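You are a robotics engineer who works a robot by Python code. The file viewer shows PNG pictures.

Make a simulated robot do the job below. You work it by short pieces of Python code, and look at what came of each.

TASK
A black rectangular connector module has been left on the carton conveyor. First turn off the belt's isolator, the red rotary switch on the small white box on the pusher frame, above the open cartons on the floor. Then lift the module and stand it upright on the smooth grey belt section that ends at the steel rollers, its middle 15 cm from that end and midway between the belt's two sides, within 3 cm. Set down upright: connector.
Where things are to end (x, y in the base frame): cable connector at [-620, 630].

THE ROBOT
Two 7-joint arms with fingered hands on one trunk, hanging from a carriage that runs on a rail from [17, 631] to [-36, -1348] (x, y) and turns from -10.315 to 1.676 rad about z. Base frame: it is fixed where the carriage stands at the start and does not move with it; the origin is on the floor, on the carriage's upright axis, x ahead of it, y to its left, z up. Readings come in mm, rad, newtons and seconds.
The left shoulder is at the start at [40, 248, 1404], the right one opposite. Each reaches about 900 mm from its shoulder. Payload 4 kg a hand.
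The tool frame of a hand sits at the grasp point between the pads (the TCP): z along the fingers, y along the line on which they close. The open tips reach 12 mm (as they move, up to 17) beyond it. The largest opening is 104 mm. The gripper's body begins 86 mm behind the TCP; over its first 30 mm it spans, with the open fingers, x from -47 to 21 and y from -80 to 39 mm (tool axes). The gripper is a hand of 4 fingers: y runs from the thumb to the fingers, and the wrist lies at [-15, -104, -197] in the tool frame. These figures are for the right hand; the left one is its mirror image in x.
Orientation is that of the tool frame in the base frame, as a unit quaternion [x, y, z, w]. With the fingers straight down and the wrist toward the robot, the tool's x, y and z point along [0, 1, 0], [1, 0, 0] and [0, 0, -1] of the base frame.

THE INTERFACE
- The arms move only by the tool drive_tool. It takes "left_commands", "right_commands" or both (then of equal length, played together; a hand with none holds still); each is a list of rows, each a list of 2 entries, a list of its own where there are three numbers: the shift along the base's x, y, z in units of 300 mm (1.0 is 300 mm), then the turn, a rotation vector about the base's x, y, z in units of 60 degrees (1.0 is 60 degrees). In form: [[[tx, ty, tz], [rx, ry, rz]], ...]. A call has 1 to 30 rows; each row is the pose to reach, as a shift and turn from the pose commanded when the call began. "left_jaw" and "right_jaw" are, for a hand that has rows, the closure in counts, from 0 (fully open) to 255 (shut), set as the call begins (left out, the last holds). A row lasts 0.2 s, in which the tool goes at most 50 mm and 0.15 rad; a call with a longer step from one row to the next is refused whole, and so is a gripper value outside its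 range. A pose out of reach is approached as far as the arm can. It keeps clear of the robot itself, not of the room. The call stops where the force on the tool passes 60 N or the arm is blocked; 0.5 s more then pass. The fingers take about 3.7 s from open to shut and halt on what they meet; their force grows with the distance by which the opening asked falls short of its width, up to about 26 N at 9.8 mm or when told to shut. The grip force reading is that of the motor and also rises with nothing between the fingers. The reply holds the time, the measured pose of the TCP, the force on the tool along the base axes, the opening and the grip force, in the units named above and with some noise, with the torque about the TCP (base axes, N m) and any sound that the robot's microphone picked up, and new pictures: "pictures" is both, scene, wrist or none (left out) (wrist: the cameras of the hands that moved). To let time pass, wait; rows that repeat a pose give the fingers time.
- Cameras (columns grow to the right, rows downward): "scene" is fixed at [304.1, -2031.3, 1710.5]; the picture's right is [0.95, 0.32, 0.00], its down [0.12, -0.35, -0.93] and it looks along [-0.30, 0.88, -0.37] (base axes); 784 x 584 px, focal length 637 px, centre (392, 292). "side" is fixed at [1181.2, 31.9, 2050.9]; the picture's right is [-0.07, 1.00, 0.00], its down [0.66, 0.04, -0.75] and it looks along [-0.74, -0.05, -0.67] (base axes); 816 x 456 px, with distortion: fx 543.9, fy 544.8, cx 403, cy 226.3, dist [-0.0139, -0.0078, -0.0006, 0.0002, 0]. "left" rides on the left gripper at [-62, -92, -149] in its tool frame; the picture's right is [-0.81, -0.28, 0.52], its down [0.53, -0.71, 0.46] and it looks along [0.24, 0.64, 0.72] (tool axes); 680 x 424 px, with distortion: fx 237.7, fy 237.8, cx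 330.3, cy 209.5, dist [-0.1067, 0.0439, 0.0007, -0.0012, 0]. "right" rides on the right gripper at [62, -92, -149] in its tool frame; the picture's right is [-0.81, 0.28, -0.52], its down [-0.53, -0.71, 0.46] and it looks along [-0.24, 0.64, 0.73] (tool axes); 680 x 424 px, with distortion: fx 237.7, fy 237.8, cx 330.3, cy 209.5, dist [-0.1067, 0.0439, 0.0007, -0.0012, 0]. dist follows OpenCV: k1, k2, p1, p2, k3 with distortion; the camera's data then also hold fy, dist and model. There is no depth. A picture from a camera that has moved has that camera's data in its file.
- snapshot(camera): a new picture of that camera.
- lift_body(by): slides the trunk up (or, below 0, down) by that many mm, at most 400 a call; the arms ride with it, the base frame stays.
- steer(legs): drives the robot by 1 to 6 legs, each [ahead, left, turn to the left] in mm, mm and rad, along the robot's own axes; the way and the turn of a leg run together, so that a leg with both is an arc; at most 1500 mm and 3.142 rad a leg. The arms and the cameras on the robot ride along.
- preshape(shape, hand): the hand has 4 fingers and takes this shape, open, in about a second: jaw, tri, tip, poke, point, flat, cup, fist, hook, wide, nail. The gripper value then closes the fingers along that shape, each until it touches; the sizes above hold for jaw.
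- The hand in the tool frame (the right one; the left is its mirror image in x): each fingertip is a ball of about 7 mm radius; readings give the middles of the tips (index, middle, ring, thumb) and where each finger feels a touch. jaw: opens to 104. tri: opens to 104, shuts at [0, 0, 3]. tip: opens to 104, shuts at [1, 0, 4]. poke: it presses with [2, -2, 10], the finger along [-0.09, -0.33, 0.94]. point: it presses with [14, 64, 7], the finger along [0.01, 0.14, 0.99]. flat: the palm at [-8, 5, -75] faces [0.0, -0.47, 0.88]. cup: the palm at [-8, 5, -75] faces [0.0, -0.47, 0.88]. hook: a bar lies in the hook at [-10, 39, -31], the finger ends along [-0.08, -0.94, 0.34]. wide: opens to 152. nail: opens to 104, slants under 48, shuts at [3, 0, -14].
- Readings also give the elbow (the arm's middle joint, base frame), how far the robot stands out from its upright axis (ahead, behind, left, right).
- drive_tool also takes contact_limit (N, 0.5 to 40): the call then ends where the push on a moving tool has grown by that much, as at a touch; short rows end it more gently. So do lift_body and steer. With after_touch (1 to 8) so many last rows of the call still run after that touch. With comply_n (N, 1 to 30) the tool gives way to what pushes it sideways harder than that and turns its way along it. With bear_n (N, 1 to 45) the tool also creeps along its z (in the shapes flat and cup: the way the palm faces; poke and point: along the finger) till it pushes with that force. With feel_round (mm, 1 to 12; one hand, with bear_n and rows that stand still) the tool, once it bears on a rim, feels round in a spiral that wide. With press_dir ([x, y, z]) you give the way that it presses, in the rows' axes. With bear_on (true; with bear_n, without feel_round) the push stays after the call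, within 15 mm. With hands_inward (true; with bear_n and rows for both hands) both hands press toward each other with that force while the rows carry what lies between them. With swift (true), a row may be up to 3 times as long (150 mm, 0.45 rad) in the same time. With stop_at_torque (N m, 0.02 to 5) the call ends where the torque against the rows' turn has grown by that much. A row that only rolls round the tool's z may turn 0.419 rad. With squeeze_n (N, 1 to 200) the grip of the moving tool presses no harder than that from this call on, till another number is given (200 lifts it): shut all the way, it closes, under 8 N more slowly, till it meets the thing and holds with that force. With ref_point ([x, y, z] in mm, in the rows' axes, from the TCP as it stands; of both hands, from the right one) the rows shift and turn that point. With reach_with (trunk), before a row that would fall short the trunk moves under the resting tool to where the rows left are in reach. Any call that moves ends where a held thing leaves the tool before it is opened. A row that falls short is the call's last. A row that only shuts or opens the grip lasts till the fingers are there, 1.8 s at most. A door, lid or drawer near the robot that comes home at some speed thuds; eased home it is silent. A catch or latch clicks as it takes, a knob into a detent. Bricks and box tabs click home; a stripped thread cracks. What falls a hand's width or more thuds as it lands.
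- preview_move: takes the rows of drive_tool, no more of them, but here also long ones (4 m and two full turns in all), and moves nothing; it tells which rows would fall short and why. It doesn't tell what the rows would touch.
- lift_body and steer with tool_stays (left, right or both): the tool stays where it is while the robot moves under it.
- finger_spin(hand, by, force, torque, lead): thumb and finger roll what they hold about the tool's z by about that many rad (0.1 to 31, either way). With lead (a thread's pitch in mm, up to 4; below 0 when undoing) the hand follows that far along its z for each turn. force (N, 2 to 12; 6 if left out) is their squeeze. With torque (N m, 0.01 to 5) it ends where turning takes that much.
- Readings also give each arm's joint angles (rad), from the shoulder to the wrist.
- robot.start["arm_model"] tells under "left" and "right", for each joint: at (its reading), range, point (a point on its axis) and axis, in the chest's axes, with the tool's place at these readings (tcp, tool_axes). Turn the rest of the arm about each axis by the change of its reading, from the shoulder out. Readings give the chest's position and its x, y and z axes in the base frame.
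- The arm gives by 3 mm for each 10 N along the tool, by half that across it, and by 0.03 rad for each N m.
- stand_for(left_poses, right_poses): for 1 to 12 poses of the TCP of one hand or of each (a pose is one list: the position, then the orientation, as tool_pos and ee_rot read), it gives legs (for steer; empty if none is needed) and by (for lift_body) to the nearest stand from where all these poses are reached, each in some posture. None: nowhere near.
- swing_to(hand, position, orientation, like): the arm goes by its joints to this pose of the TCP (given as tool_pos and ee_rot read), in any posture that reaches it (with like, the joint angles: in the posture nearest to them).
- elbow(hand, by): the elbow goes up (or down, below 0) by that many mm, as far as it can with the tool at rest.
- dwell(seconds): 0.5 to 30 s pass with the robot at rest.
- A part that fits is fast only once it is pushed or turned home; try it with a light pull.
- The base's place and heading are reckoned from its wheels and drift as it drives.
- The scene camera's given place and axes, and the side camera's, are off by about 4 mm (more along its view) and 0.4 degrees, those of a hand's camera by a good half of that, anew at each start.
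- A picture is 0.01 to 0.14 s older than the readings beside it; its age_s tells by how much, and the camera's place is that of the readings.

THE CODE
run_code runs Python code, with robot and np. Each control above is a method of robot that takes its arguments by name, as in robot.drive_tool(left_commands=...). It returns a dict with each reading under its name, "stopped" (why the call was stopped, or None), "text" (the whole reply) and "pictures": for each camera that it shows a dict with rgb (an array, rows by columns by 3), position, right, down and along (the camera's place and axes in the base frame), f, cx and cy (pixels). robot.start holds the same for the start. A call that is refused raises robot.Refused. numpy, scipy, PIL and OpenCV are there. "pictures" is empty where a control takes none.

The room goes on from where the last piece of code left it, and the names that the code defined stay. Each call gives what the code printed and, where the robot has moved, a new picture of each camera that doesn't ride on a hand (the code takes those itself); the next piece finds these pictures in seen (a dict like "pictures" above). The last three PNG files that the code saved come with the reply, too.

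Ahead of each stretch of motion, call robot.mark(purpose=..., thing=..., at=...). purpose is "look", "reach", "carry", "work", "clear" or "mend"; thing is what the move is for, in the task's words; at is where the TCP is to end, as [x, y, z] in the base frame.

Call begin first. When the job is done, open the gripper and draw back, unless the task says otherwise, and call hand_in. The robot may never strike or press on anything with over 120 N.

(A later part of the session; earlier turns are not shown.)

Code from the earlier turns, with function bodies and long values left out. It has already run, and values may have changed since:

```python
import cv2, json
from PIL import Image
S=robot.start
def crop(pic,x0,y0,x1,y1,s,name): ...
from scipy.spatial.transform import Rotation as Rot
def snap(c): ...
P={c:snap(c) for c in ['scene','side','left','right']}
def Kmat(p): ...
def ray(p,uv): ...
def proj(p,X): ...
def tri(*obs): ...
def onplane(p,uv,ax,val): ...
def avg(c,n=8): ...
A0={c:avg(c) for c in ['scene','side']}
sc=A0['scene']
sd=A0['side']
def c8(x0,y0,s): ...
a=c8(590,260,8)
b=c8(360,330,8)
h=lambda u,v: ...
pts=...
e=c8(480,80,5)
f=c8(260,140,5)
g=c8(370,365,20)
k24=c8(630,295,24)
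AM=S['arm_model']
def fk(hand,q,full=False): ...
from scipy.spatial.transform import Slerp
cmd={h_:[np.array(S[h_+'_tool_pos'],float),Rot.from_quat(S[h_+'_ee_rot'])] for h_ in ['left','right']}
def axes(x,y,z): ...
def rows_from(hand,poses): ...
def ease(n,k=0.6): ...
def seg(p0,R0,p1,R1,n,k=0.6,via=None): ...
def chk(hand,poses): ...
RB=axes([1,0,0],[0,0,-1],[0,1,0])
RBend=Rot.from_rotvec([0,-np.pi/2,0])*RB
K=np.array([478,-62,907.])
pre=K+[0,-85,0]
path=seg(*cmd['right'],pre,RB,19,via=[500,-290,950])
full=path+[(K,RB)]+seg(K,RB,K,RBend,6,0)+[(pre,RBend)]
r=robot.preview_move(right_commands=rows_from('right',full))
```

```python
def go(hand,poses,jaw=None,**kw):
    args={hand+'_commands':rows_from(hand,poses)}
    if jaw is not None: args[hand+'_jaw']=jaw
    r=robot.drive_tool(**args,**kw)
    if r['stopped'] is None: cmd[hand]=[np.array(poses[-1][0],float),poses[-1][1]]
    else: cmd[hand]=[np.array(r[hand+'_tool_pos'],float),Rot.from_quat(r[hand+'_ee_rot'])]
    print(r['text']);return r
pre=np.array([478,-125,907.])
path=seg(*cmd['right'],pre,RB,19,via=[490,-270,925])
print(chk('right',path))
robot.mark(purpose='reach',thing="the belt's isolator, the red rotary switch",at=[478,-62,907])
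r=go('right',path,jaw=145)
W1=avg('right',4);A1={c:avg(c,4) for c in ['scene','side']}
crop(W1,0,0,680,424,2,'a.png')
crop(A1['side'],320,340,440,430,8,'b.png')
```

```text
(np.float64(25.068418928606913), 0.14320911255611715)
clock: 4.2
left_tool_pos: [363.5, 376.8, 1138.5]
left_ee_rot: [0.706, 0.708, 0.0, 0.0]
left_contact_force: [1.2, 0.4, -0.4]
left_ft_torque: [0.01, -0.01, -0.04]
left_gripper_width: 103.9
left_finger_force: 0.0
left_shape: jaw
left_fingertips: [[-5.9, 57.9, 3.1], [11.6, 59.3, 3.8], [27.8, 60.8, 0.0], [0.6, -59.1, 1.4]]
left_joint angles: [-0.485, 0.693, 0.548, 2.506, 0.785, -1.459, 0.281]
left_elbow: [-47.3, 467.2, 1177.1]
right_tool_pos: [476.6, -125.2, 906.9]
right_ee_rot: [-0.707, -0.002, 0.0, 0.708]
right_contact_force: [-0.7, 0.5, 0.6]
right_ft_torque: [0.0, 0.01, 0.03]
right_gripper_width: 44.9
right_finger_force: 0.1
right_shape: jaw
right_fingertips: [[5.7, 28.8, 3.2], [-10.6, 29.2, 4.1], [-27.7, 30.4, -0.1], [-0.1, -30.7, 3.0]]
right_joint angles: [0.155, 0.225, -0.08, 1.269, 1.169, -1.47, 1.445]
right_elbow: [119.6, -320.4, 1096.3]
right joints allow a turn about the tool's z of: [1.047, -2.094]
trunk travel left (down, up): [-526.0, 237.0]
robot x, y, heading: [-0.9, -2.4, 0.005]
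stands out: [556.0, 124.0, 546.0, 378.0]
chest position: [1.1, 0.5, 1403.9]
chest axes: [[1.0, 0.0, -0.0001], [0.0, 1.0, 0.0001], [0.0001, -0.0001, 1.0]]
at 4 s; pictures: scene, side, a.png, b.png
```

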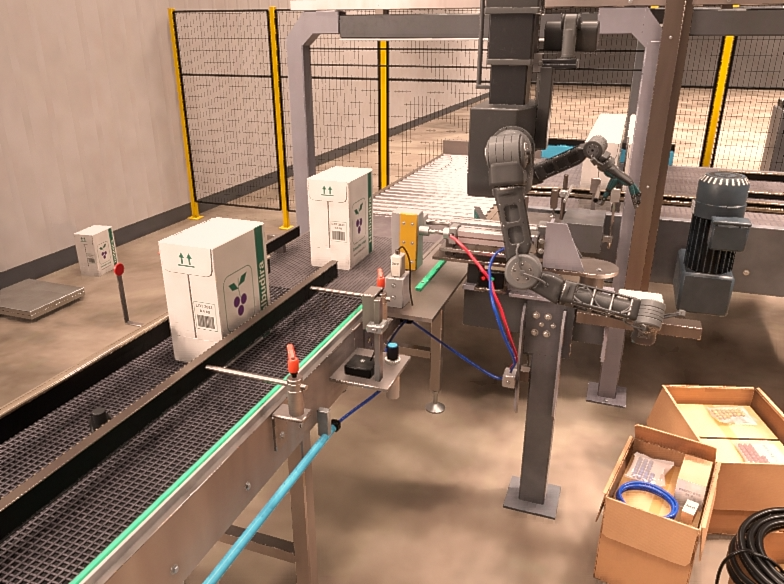

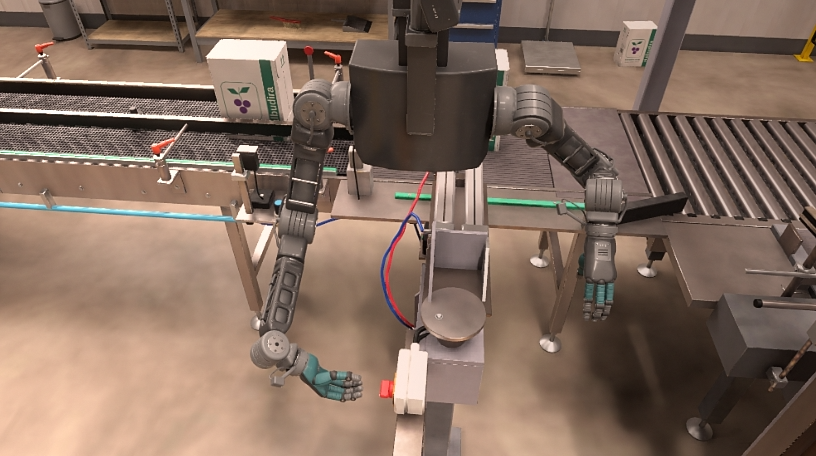

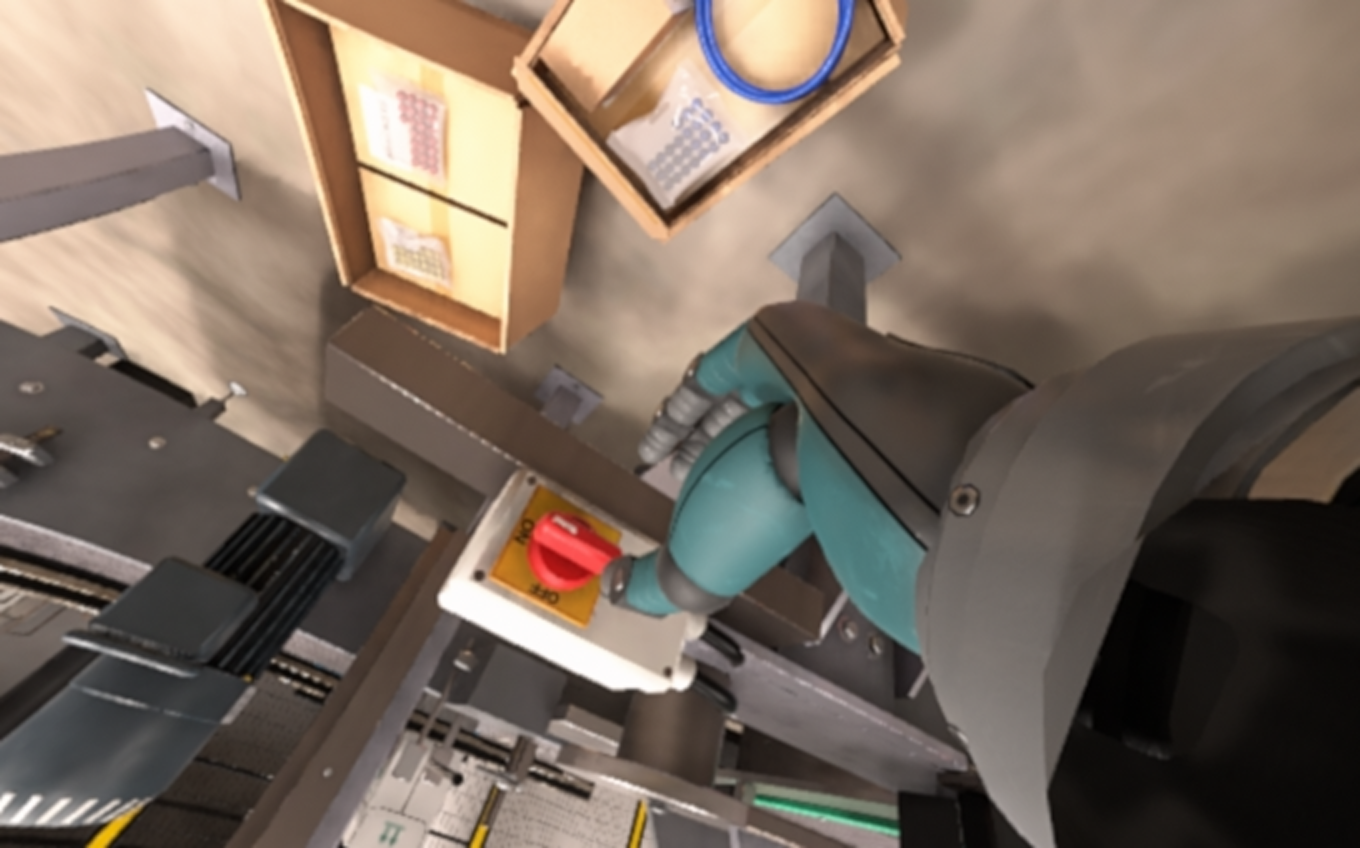

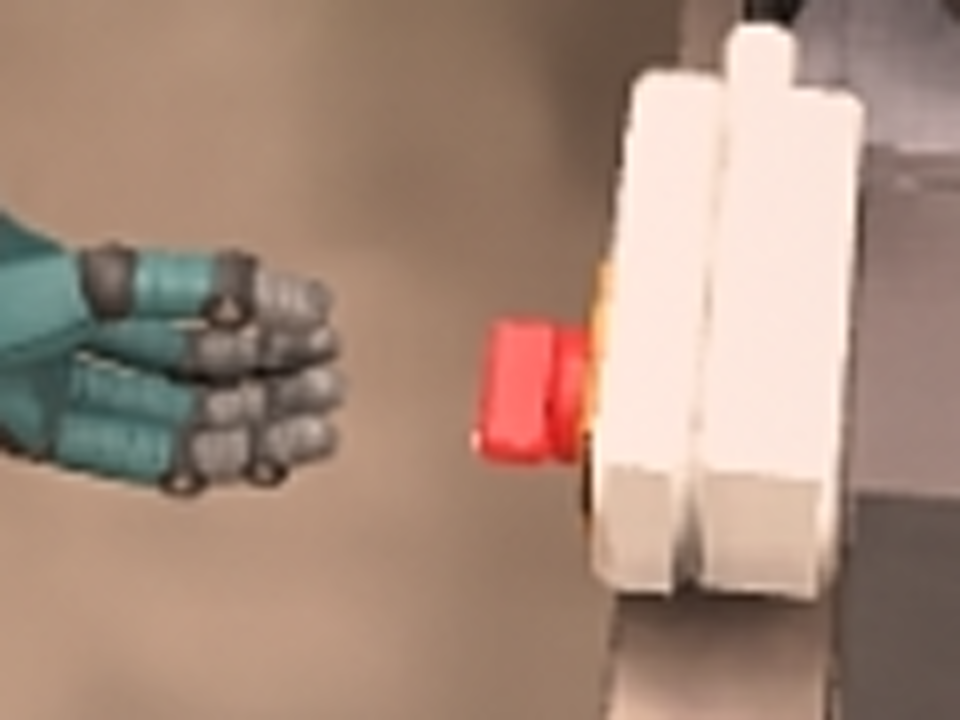

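```python
crop(W1,215,225,355,355,8,'a.png')
def tips(r,hand='right'):
    return np.array(r[hand+'_tool_pos'])+Rot.from_quat(r[hand+'_ee_rot']).apply(r[hand+'_fingertips'])
T=tips(r)
print((proj(A1['side'],T)+.5-[320,340])*8)
print((proj(W1,T)+.5-[215,225])*8)
print(W1['position'])
```

```text
[[313.797 438.791]
 [323.462 391.925]
 [316.904 344.147]
 [304.24  311.042]]
[[ 929.925    6.592]
 [1048.273   84.624]
 [1195.795  139.993]
 [ 798.149  553.334]]
[ 538.8 -273.6  998.4]
at 4 s; pictures: a.png
```

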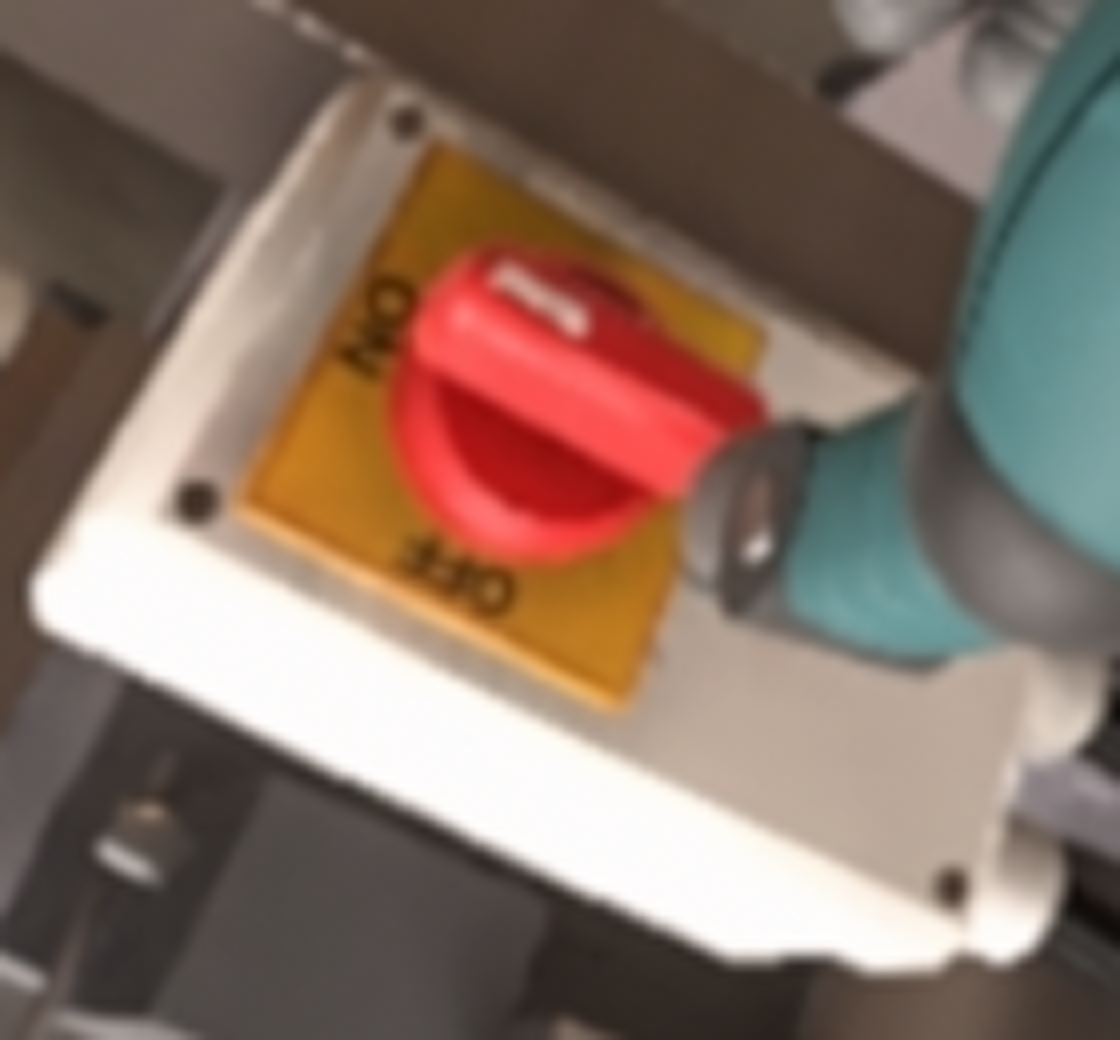

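```python
w=c8(215,225,8)
for y in (-34,-36,-38):
    Q=np.array([onplane(W1,w(*uv),1,y) for uv in [(440,142),(766,330),(625,698),(245,498)]])
    print(y,Q.round(1).tolist(),Q.mean(0))
for uv in [(495,273),(585,325),(768,412),(735,440),(480,300),(500,250)]: print(uv,onplane(W1,w(*uv),1,-69.5))
for uv in [(405,120),(196,500),(951,886)]: print('screw',onplane(W1,w(*uv),1,-33))
print(tri((W1,w(196,500)),(sc,k24(715,205))),tri((W1,w(951,886)),(sc,a(243,311))),tri((W1,w(405,120)),(sc,k24(650,607))))
print(tri((W1,w(500,276)),(sd,g(190,605))))
# rectified view of plate plane
def rect(p,o,ex,ey,wd,ht,s):
    uu,vv=np.meshgrid(np.arange(int(wd*s))/s-wd/2,np.arange(int(ht*s))/s-ht/2)
    X=np.array(o)+uu.reshape(-1,1)*np.array(ex)+vv.reshape(-1,1)*np.array(ey)
    m=proj(p,X).reshape(uu.shape+(2,)).astype(np.float32)
    return cv2.remap(p['rgb'],m[...,0],m[...,1],cv2.INTER_CUBIC)
ims=[rect(W1,[478,y,907],[1,0,0],[0,0,-1],80,80,8) for y in (-36,-69.5)]
for im in ims:
    cv2.line(im,(320,0),(320,640),(0,255,255),1);cv2.line(im,(0,320),(640,320),(0,255,255),1)
Image.fromarray(np.hstack(ims)).save('a.png')
```

```text
-34 [[510.4, -34.0, 875.0], [456.2, -34.0, 874.9], [456.1, -34.0, 930.0], [510.6, -34.0, 929.4]] [483.315 -34.    902.352]
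-36 [[510.6, -36.0, 876.1], [456.9, -36.0, 875.9], [456.8, -36.0, 930.6], [510.9, -36.0, 930.0]] [483.779 -36.    903.154]
-38 [[510.8, -38.0, 877.1], [457.6, -38.0, 877.0], [457.5, -38.0, 931.2], [511.1, -38.0, 930.6]] [484.242 -38.    903.956]
(495, 273) [501.804 -69.5   904.214]
(585, 325) [489.534 -69.5   904.325]
(768, 412) [464.42 -69.5  902.57]
(735, 440) [467.09  -69.5   907.764]
(480, 300) [501.973 -69.5   908.003]
(500, 250) [502.479 -69.5   901.412]
screw [515.941 -33.    874.341]
screw [515.567 -33.    932.031]
screw [402.664 -33.    933.058]
(array([512.678,   1.486, 923.335]), [0.8915644496627063, 0.8915644496626002]) (array([393.501, -15.915, 929.798]), [1.3587736155256513, 1.358773615525659]) (array([513.134, -18.34 , 870.585]), [3.7200659509516325, 3.72006595095181])
(array([499.435, -70.617, 905.961]), [2.243890004207082, 2.2438900042070506])
at 4 s; pictures: a.png
```

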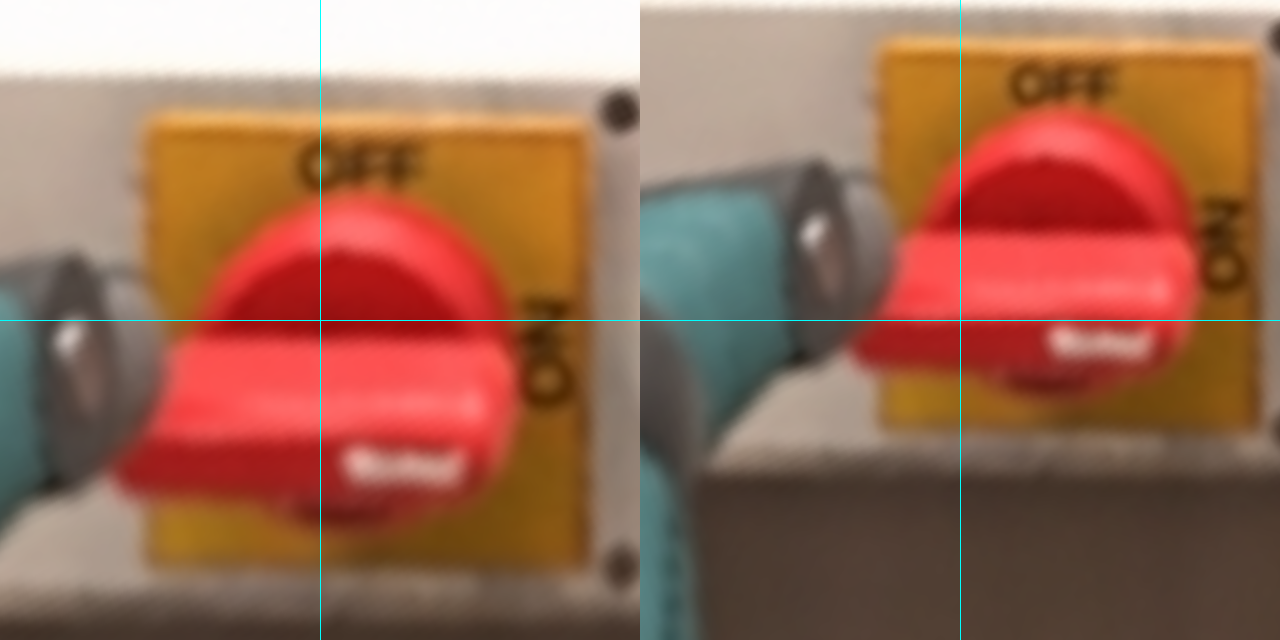

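```python
def overlay(p,T,x0,y0,x1,y1,s,rad=7):
    im=cv2.resize(p['rgb'][y0:y1,x0:x1],None,fx=s,fy=s,interpolation=cv2.INTER_CUBIC)
    for t in T:
        v=t-p['position'];v/=np.linalg.norm(v);u=np.cross(v,[0.3,0.2,1]);u/=np.linalg.norm(u);w_=np.cross(v,u)
        th=np.linspace(0,2*np.pi,40)
        c=(proj(p,t+rad*(np.outer(np.cos(th),u)+np.outer(np.sin(th),w_)))+.5-[x0,y0])*s
        cv2.polylines(im,[c.astype(np.int32)],True,(255,255,0),1)
    return im
Image.fromarray(overlay(P['right'],tips(S),270,165,390,355,6)).save('a.png')
Image.fromarray(overlay(W1,T,280,185,390,315,8)).save('b.png')
Image.fromarray(overlay(A1['side'],T,335,362,400,410,16)).save('c.png')
```

```text
at 4 s; pictures: a.png, b.png, c.png
```

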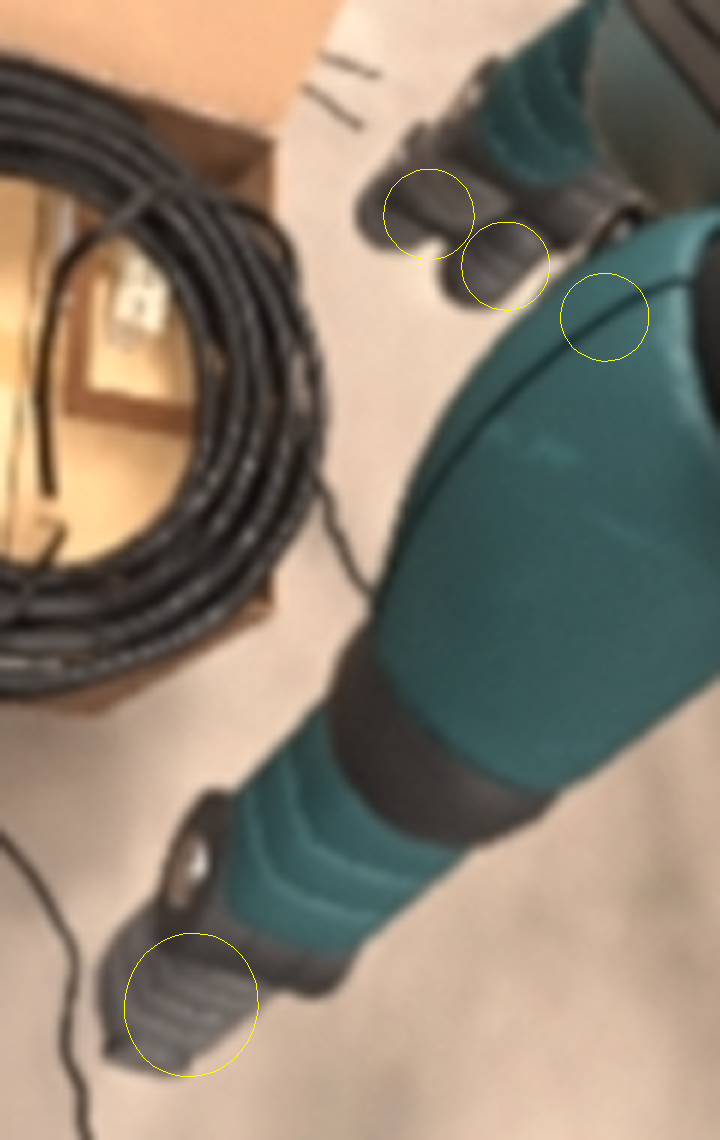

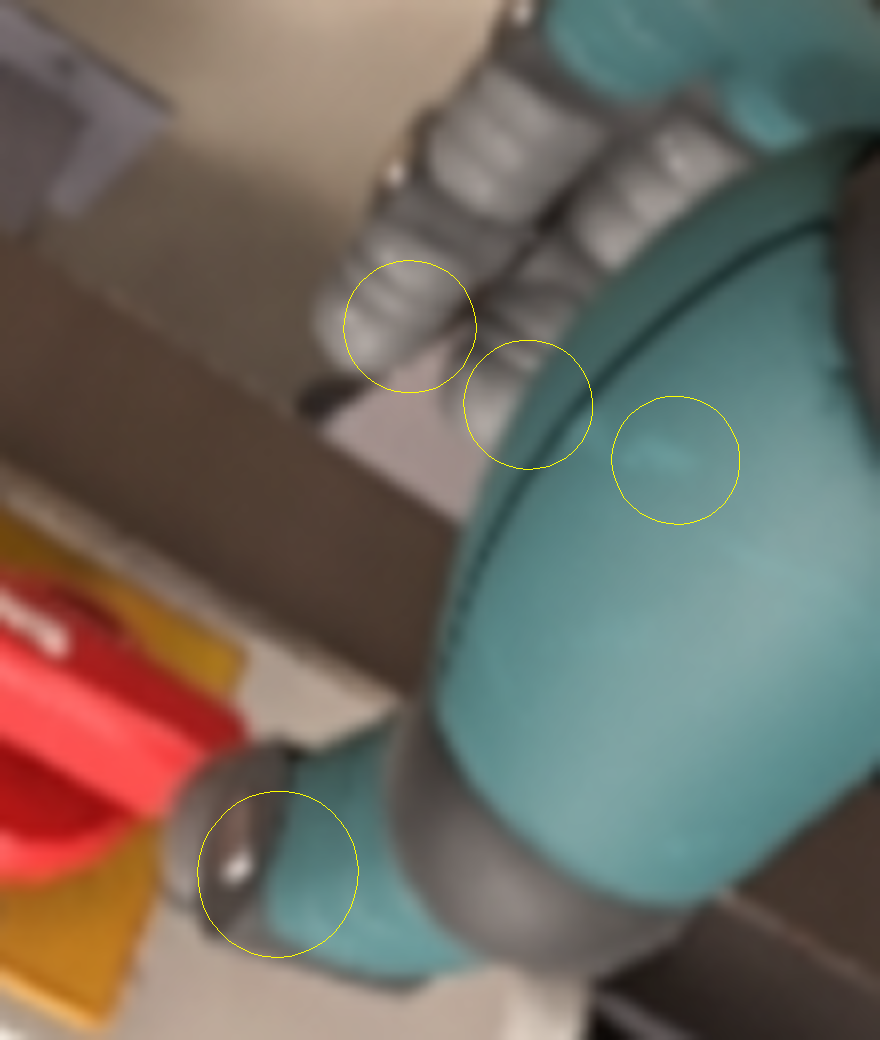

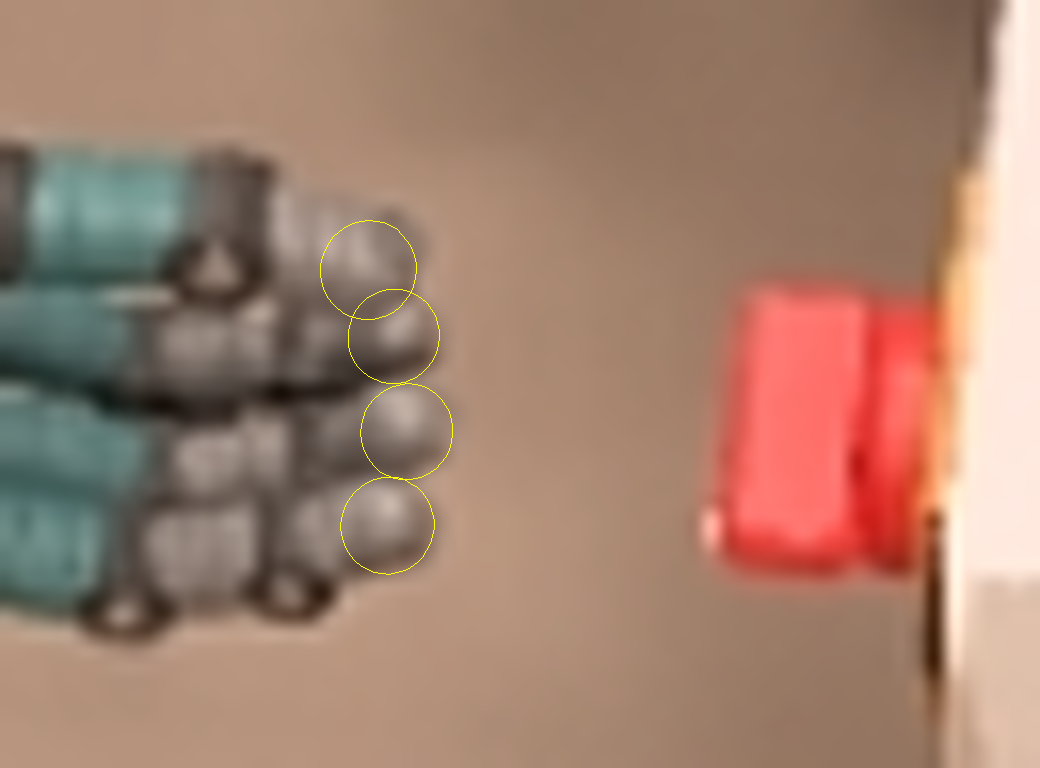

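```python
def corr(p):
    q=dict(p);q['position']=np.array(p['position'])+2.4*np.array(p['right'])+0.2*np.array(p['down']);q['cx']=p['cx']-0.6;return q
Wc=corr(W1)
Q=np.array([onplane(Wc,w(*uv),1,-36) for uv in [(440,142),(766,330),(625,698),(245,498)]]);print(Q.mean(0))
print(tri((Wc,w(500,276)),(sd,g(190,605))))
for uv in [(495,273),(585,325),(768,412)]: print(uv,onplane(Wc,w(*uv),1,-69.5))
print('handle silhouette middle',onplane(sd,g(295,478),2,904.3),'disc',onplane(sd,g(420,487),2,904.3))
```

```text
[480.87  -36.    901.846]
(array([497.407, -70.746, 904.211]), [1.3990984561292001, 1.3990984561291047])
(495, 273) [499.041 -69.5   902.861]
(585, 325) [486.679 -69.5   902.971]
(768, 412) [461.37  -69.5   901.196]
handle silhouette middle [478.194 -59.916 904.3  ] disc [478.395 -44.985 904.3  ]
at 4 s; pictures: none, as the robot has not moved
```

```python
K=np.array([480.6,-64.0,903.2])
robot.mark(purpose='reach',thing="the belt's isolator, the red rotary switch",at=K.tolist())
r=go('right',seg(*cmd['right'],K,RB,7,k=0.9,via=[480.6,-95,903.2]))
if r['stopped'] is None and np.linalg.norm(r['right_contact_force'])<5:
    r=go('right',[(K,RB)],jaw=255,pictures='wrist')
W2=avg('right',2);crop(W2,250,170,400,320,7,'a.png');crop(avg('side',3),340,355,420,420,12,'b.png')
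```

```text
clock: 5.9
left_tool_pos: [363.6, 376.7, 1138.4]
left_ee_rot: [0.706, 0.708, 0.0, 0.0]
left_contact_force: [-0.3, 0.3, 0.4]
left_ft_torque: [0.02, 0.0, 0.03]
left_gripper_width: 103.9
left_finger_force: 0.0
left_shape: jaw
left_fingertips: [[-5.9, 57.9, 3.1], [11.6, 59.3, 3.8], [27.8, 60.8, 0.0], [0.6, -59.1, 1.4]]
left_joint angles: [-0.485, 0.693, 0.548, 2.506, 0.787, -1.461, 0.283]
left_elbow: [-48.4, 464.9, 1178.1]
right_tool_pos: [481.0, -64.5, 903.0]
right_ee_rot: [-0.707, -0.003, 0.0, 0.707]
right_contact_force: [0.4, 0.5, 0.4]
right_ft_torque: [-0.05, 0.0, -0.02]
right_gripper_width: 44.9
right_finger_force: 0.1
right_shape: jaw
right_fingertips: [[5.7, 28.8, 3.2], [-10.6, 29.2, 4.1], [-27.7, 30.4, -0.1], [-0.1, -30.7, 3.0]]
right_joint angles: [0.187, 0.229, -0.265, 1.267, 1.216, -1.326, 1.534]
right_elbow: [128.9, -316.2, 1097.6]
right joints allow a turn about the tool's z of: [0.873, -2.094]
trunk travel left (down, up): [-526.0, 237.0]
robot x, y, heading: [-0.9, -2.4, 0.005]
stands out: [560.0, 124.0, 547.0, 381.0]
chest position: [1.2, 0.5, 1403.3]
chest axes: [[1.0, 0.0, 0.0], [0.0, 1.0, 0.0001], [0.0, -0.0001, 1.0]]
clock: 8.2
left_tool_pos: [363.6, 376.5, 1138.4]
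left_ee_rot: [0.706, 0.708, 0.0, 0.0]
left_contact_force: [-0.1, -0.9, -0.3]
left_mean force: [-0.02, -0.23, -0.05]
left_ft_torque: [0.03, 0.03, 0.02]
left_gripper_width: 103.9
left_finger_force: 0.1
left_shape: jaw
left_fingertips: [[-5.9, 57.9, 3.1], [11.6, 59.3, 3.8], [27.8, 60.8, 0.0], [0.6, -59.1, 1.4]]
left_joint angles: [-0.485, 0.695, 0.548, 2.506, 0.787, -1.461, 0.283]
left_elbow: [-48.0, 468.4, 1179.3]
right_tool_pos: [479.8, -64.2, 903.7]
right_ee_rot: [-0.707, 0.001, -0.002, 0.707]
right_contact_force: [-0.2, -1.4, 2.0]
right_mean force: [-0.38, -0.26, 0.31]
right_ft_torque: [-0.01, 0.01, 0.01]
right_gripper_width: 2.3
right_finger_force: 26.3
right_shape: jaw
right_fingertips: [[7.1, 8.4, 5.0], [-9.9, 8.9, 4.7], [-26.7, 0.8, -0.1], [-0.4, -11.8, 2.0]]
right_touch: [[6.3, 4.8, 5.3], [-9.8, 4.8, 4.0], [-22.1, 0.9, -0.7], [0.4, -8.2, 2.7]]
right_joint angles: [0.182, 0.229, -0.264, 1.276, 1.215, -1.323, 1.543]
right_elbow: [127.3, -312.4, 1098.1]
right joints allow a turn about the tool's z of: [0.873, -2.094]
trunk travel left (down, up): [-526.0, 237.0]
robot x, y, heading: [-0.9, -2.4, 0.005]
stands out: [558.0, 124.0, 546.0, 381.0]
chest position: [1.2, 0.3, 1403.4]
chest axes: [[1.0, 0.0, 0.0], [0.0, 1.0, -0.0001], [0.0, 0.0001, 1.0]]
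at 8 s; pictures: scene, side, a.png, b.png
```

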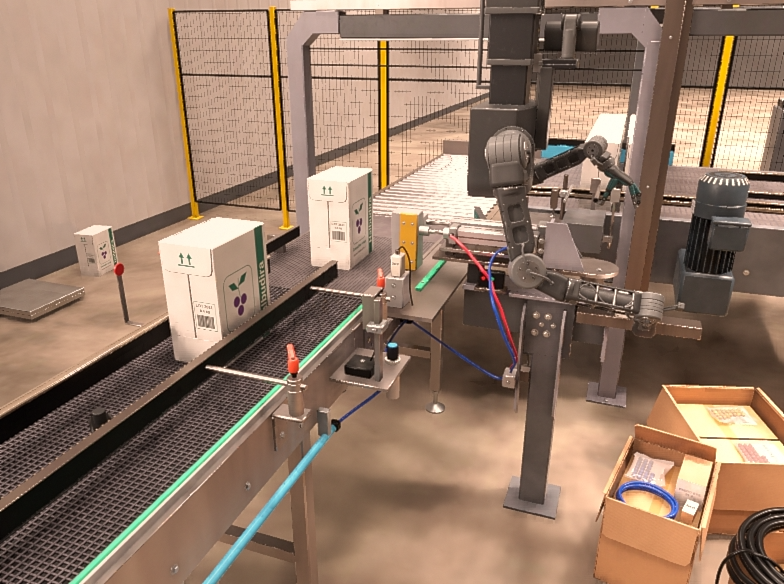

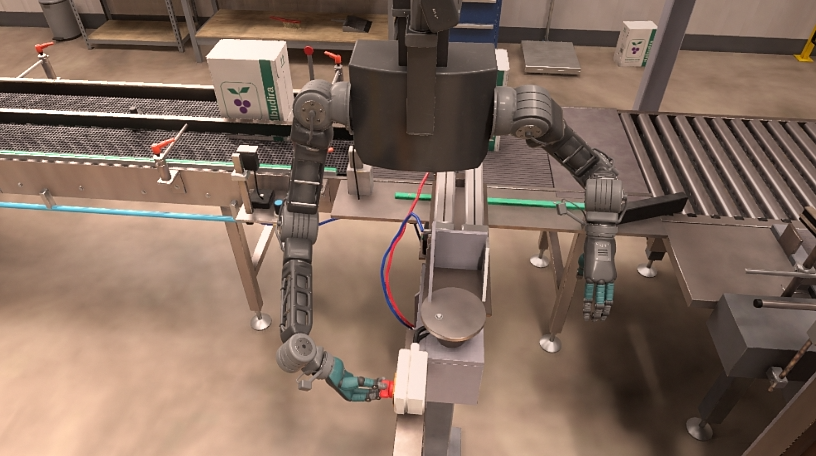

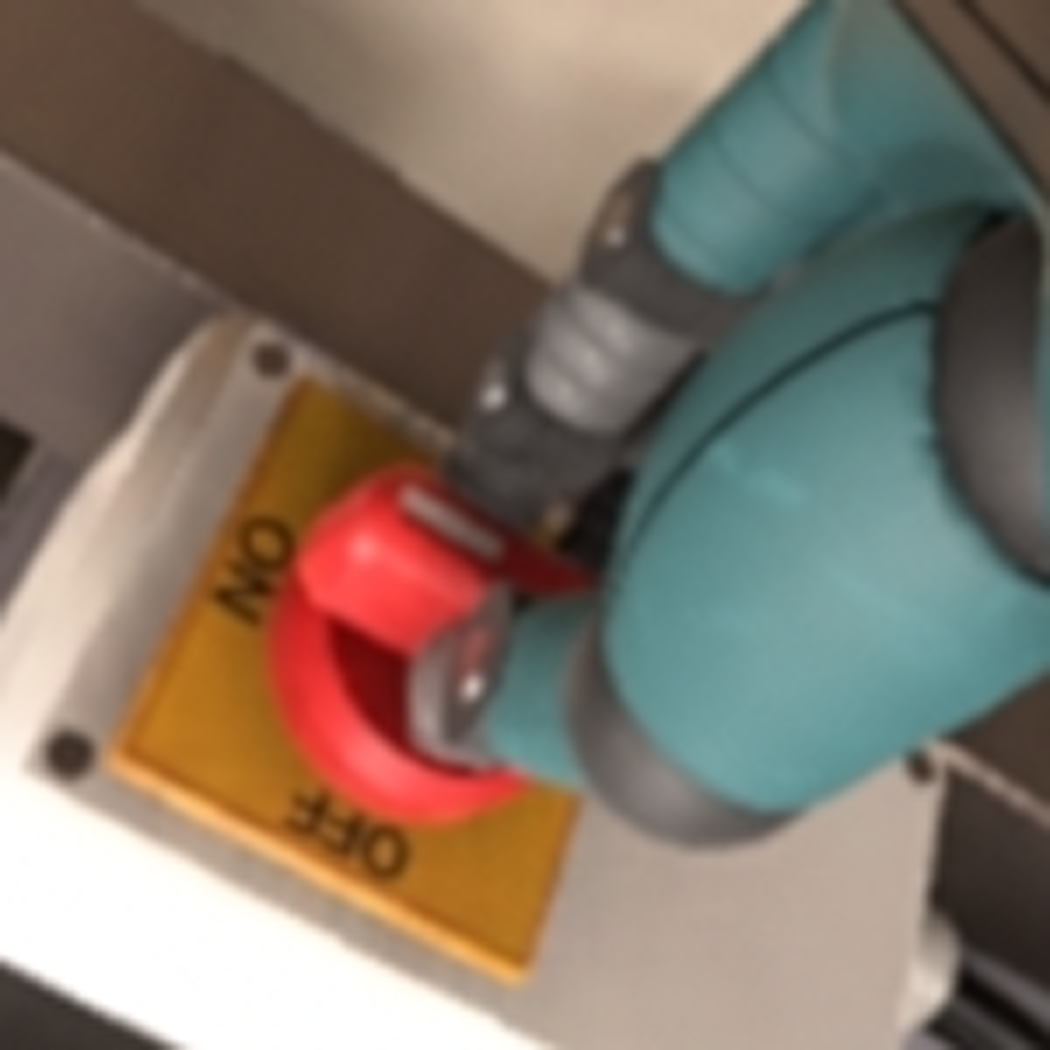

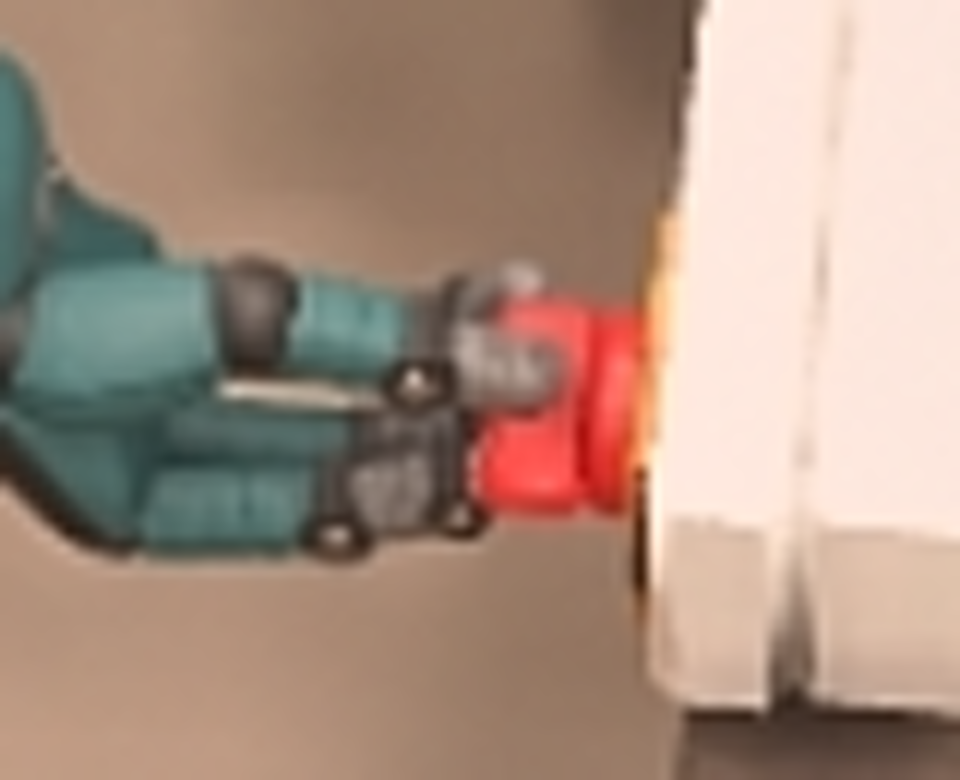

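```python
def brief(r,hand='right'):
    for l in r['text'].split('\n'):
        other='left' if hand=='right' else 'right'
        if l.startswith(other): continue
        print(l)
    print('stopped:',r['stopped'])
def go(hand,poses,jaw=None,**kw):
    args={hand+'_commands':rows_from(hand,poses)}
    if jaw is not None: args[hand+'_jaw']=jaw
    r=robot.drive_tool(**args,**kw)
    if r['stopped'] is None: cmd[hand]=[np.array(poses[-1][0],float),poses[-1][1]]
    else: cmd[hand]=[np.array(r[hand+'_tool_pos'],float),Rot.from_quat(r[hand+'_ee_rot'])]
    brief(r,hand);return r
AX=K+[-0.5,0,1.6]
def kn(th):
    Rr=Rot.from_rotvec([0,-th,0]);return (AX+Rr.apply(K-AX),Rr*RB)
path=[kn(u*np.radians(91)) for u in ease(15,0.6)]
print(chk('right',path))
robot.mark(purpose='work',thing="the belt's isolator, the red rotary switch",at=path[-1][0].tolist())
r=go('right',path,stop_at_torque=1.0)
W3=avg('right',2);crop(W3,240,160,410,330,6,'a.png');crop(avg('side',3),340,355,420,420,12,'b.png')
```

```text
(np.float64(0.23032238281757753), 0.13750712259668038)
clock: 11.6
right_tool_pos: [481.4, -64.0, 905.9]
right_ee_rot: [0.496, 0.505, 0.505, -0.494]
right_contact_force: [0.8, -2.0, -0.2]
right_ft_torque: [-0.02, 0.0, -0.02]
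right_gripper_width: 0.8
right_finger_force: 25.7
right_shape: jaw
right_fingertips: [[6.6, 8.7, 5.6], [-10.1, 9.1, 4.3], [-27.1, -0.8, -1.8], [-0.4, -11.8, 2.0]]
right_touch: [[6.6, 4.7, 5.1], [-11.9, 3.9, 3.9], [-22.6, 0.5, -1.7], [-0.1, -6.3, 3.4]]
right_joint angles: [0.031, 0.073, -0.08, 1.054, 2.035, -0.984, -0.627]
right_elbow: [81.3, -267.6, 1080.1]
right joints allow a turn about the tool's z of: [2.618, -0.524]
trunk travel left (down, up): [-526.0, 237.0]
robot x, y, heading: [-0.9, -2.4, 0.005]
stands out: [531.0, 124.0, 546.0, 324.0]
chest position: [1.2, 0.2, 1403.4]
chest axes: [[1.0, 0.0, 0.0], [0.0, 1.0, -0.0002], [0.0, 0.0002, 1.0]]
heard: click
stopped: None
at 12 s; pictures: scene, side, a.png, b.png
```

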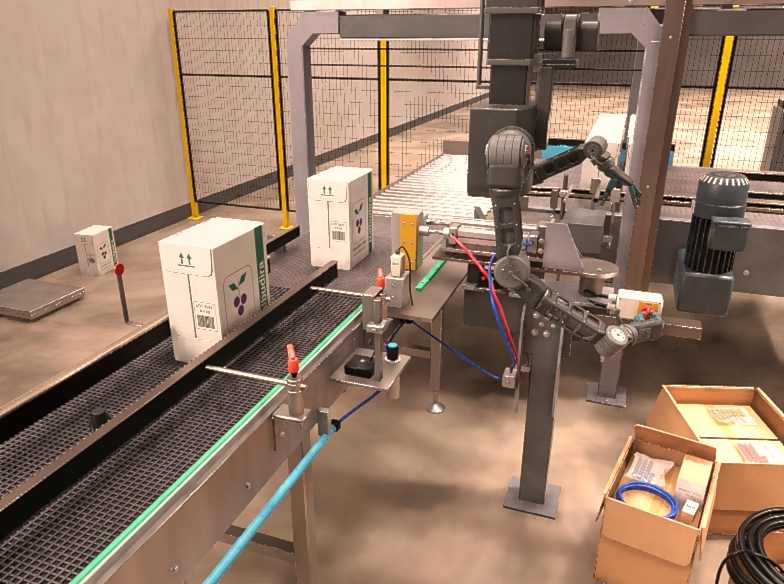

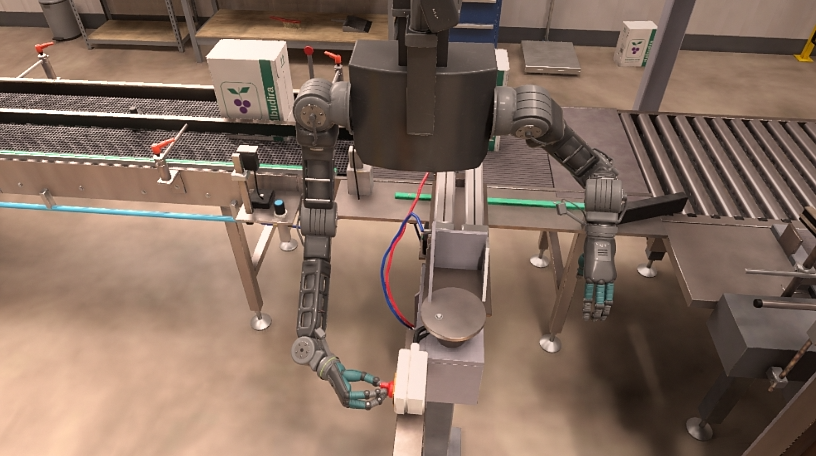

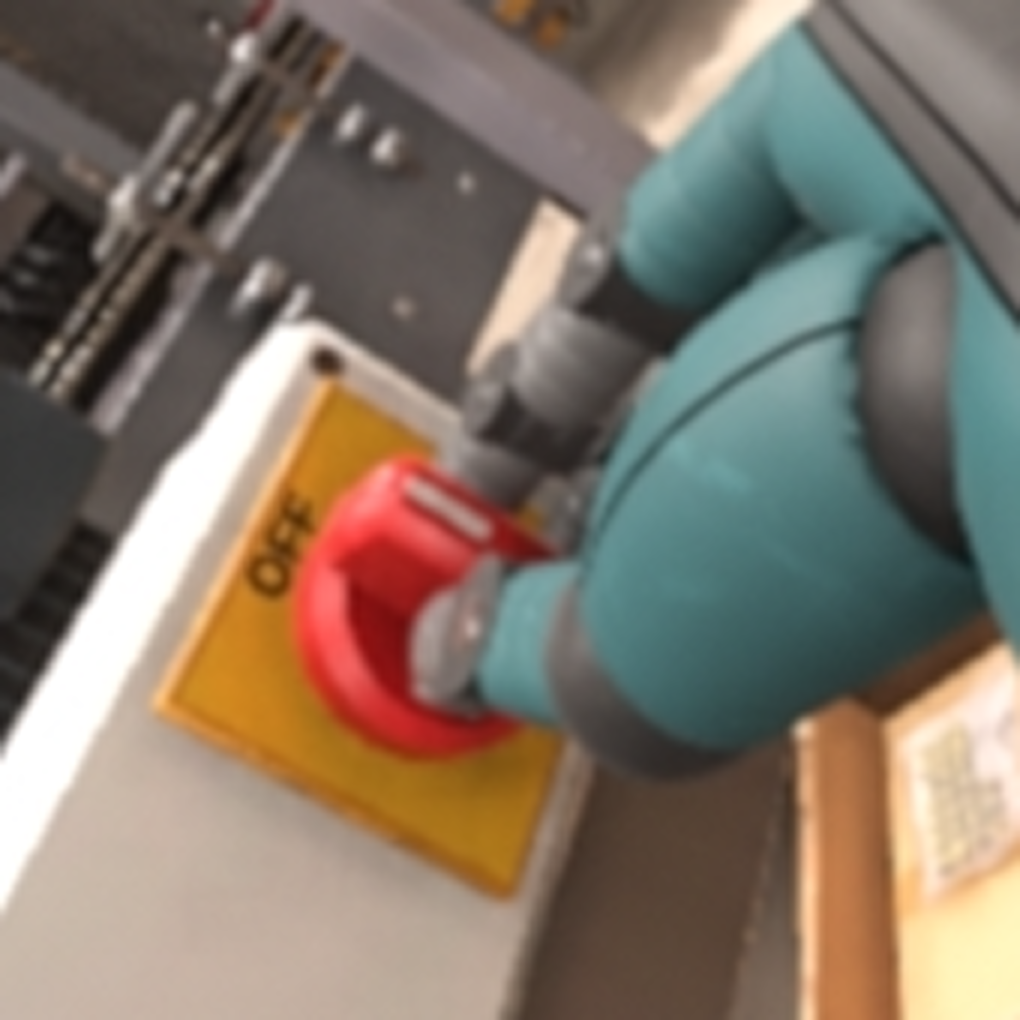

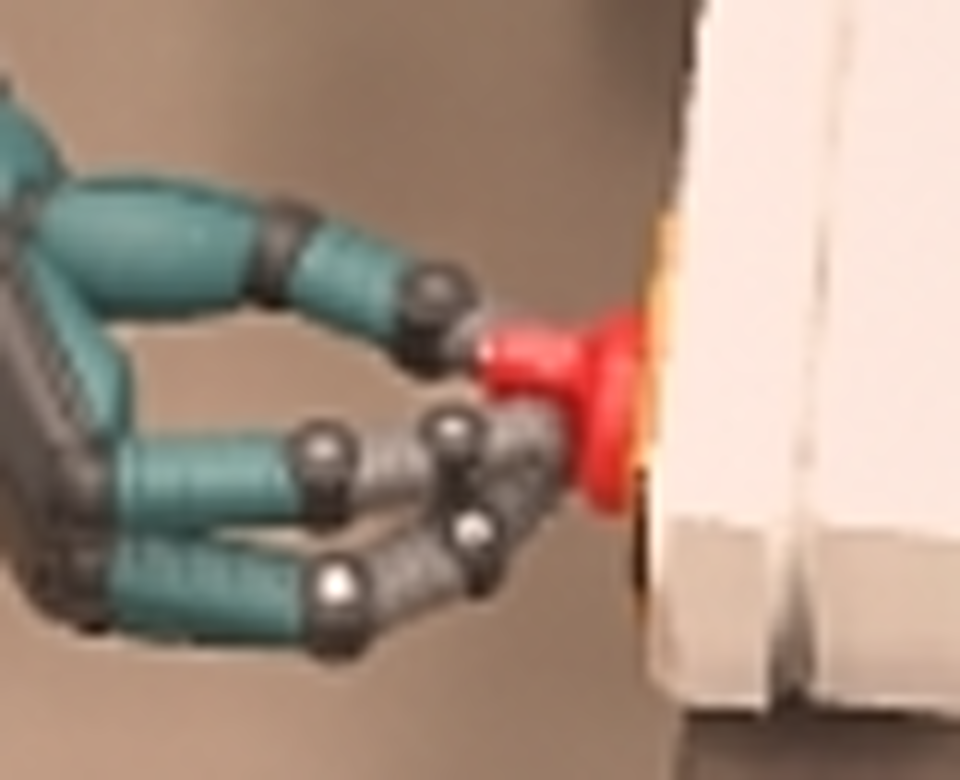

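```python
def cropg(pic,x0,y0,x1,y1,s,name,gam=0.55):
    im=(255*(pic['rgb'][y0:y1,x0:x1]/255.)**gam).astype(np.uint8)
    Image.fromarray(cv2.resize(im,None,fx=s,fy=s,interpolation=cv2.INTER_CUBIC)).save(name)
B={c:avg(c,10) for c in ['scene','side']}
cropg(B['scene'],78,398,124,440,20,'a.png')
cropg(B['side'],118,98,152,124,28,'b.png',0.8)
c_=c8(50,380,8);d_=c8(90,80,10)
for z in (985,990,995,1000,1005):
    print(z,'near rail far edge',onplane(sc,c_(420,362),2,z),onplane(sd,d_(430,338),2,z),'near edge',onplane(sc,c_(480,400),2,z)[0],onplane(sd,d_(430,374),2,z)[0],'far rail',onplane(sc,c_(50,45),2,z)[0],onplane(sd,d_(430,58),2,z)[0])
```

```text
985 near rail far edge [ -595.403 -1186.16    985.   ] [ -594.002 -1133.714   985.   ] near edge -569.3248566913996 -567.7749696864405 far rail -805.971047243039 -816.9849383060825
990 near rail far edge [ -589.204 -1191.985   990.   ] [ -585.675 -1128.246   990.   ] near edge -563.3053883475582 -559.5707527351015 far rail -798.320660976719 -807.611709399496
995 near rail far edge [ -583.004 -1197.809   995.   ] [ -577.348 -1122.778   995.   ] near edge -557.2859200037167 -551.3665357837626 far rail -790.6702747103991 -798.2384804929097
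1000 near rail far edge [ -576.805 -1203.634  1000.   ] [ -569.021 -1117.31   1000.   ] near edge -551.2664516598752 -543.1623188324238 far rail -783.0198884440788 -788.8652515863232
1005 near rail far edge [ -570.606 -1209.458  1005.   ] [ -560.693 -1111.843  1005.   ] near edge -545.2469833160337 -534.9581018810845 far rail -775.3695021777589 -779.4920226797369
at 12 s; pictures: a.png, b.png
```

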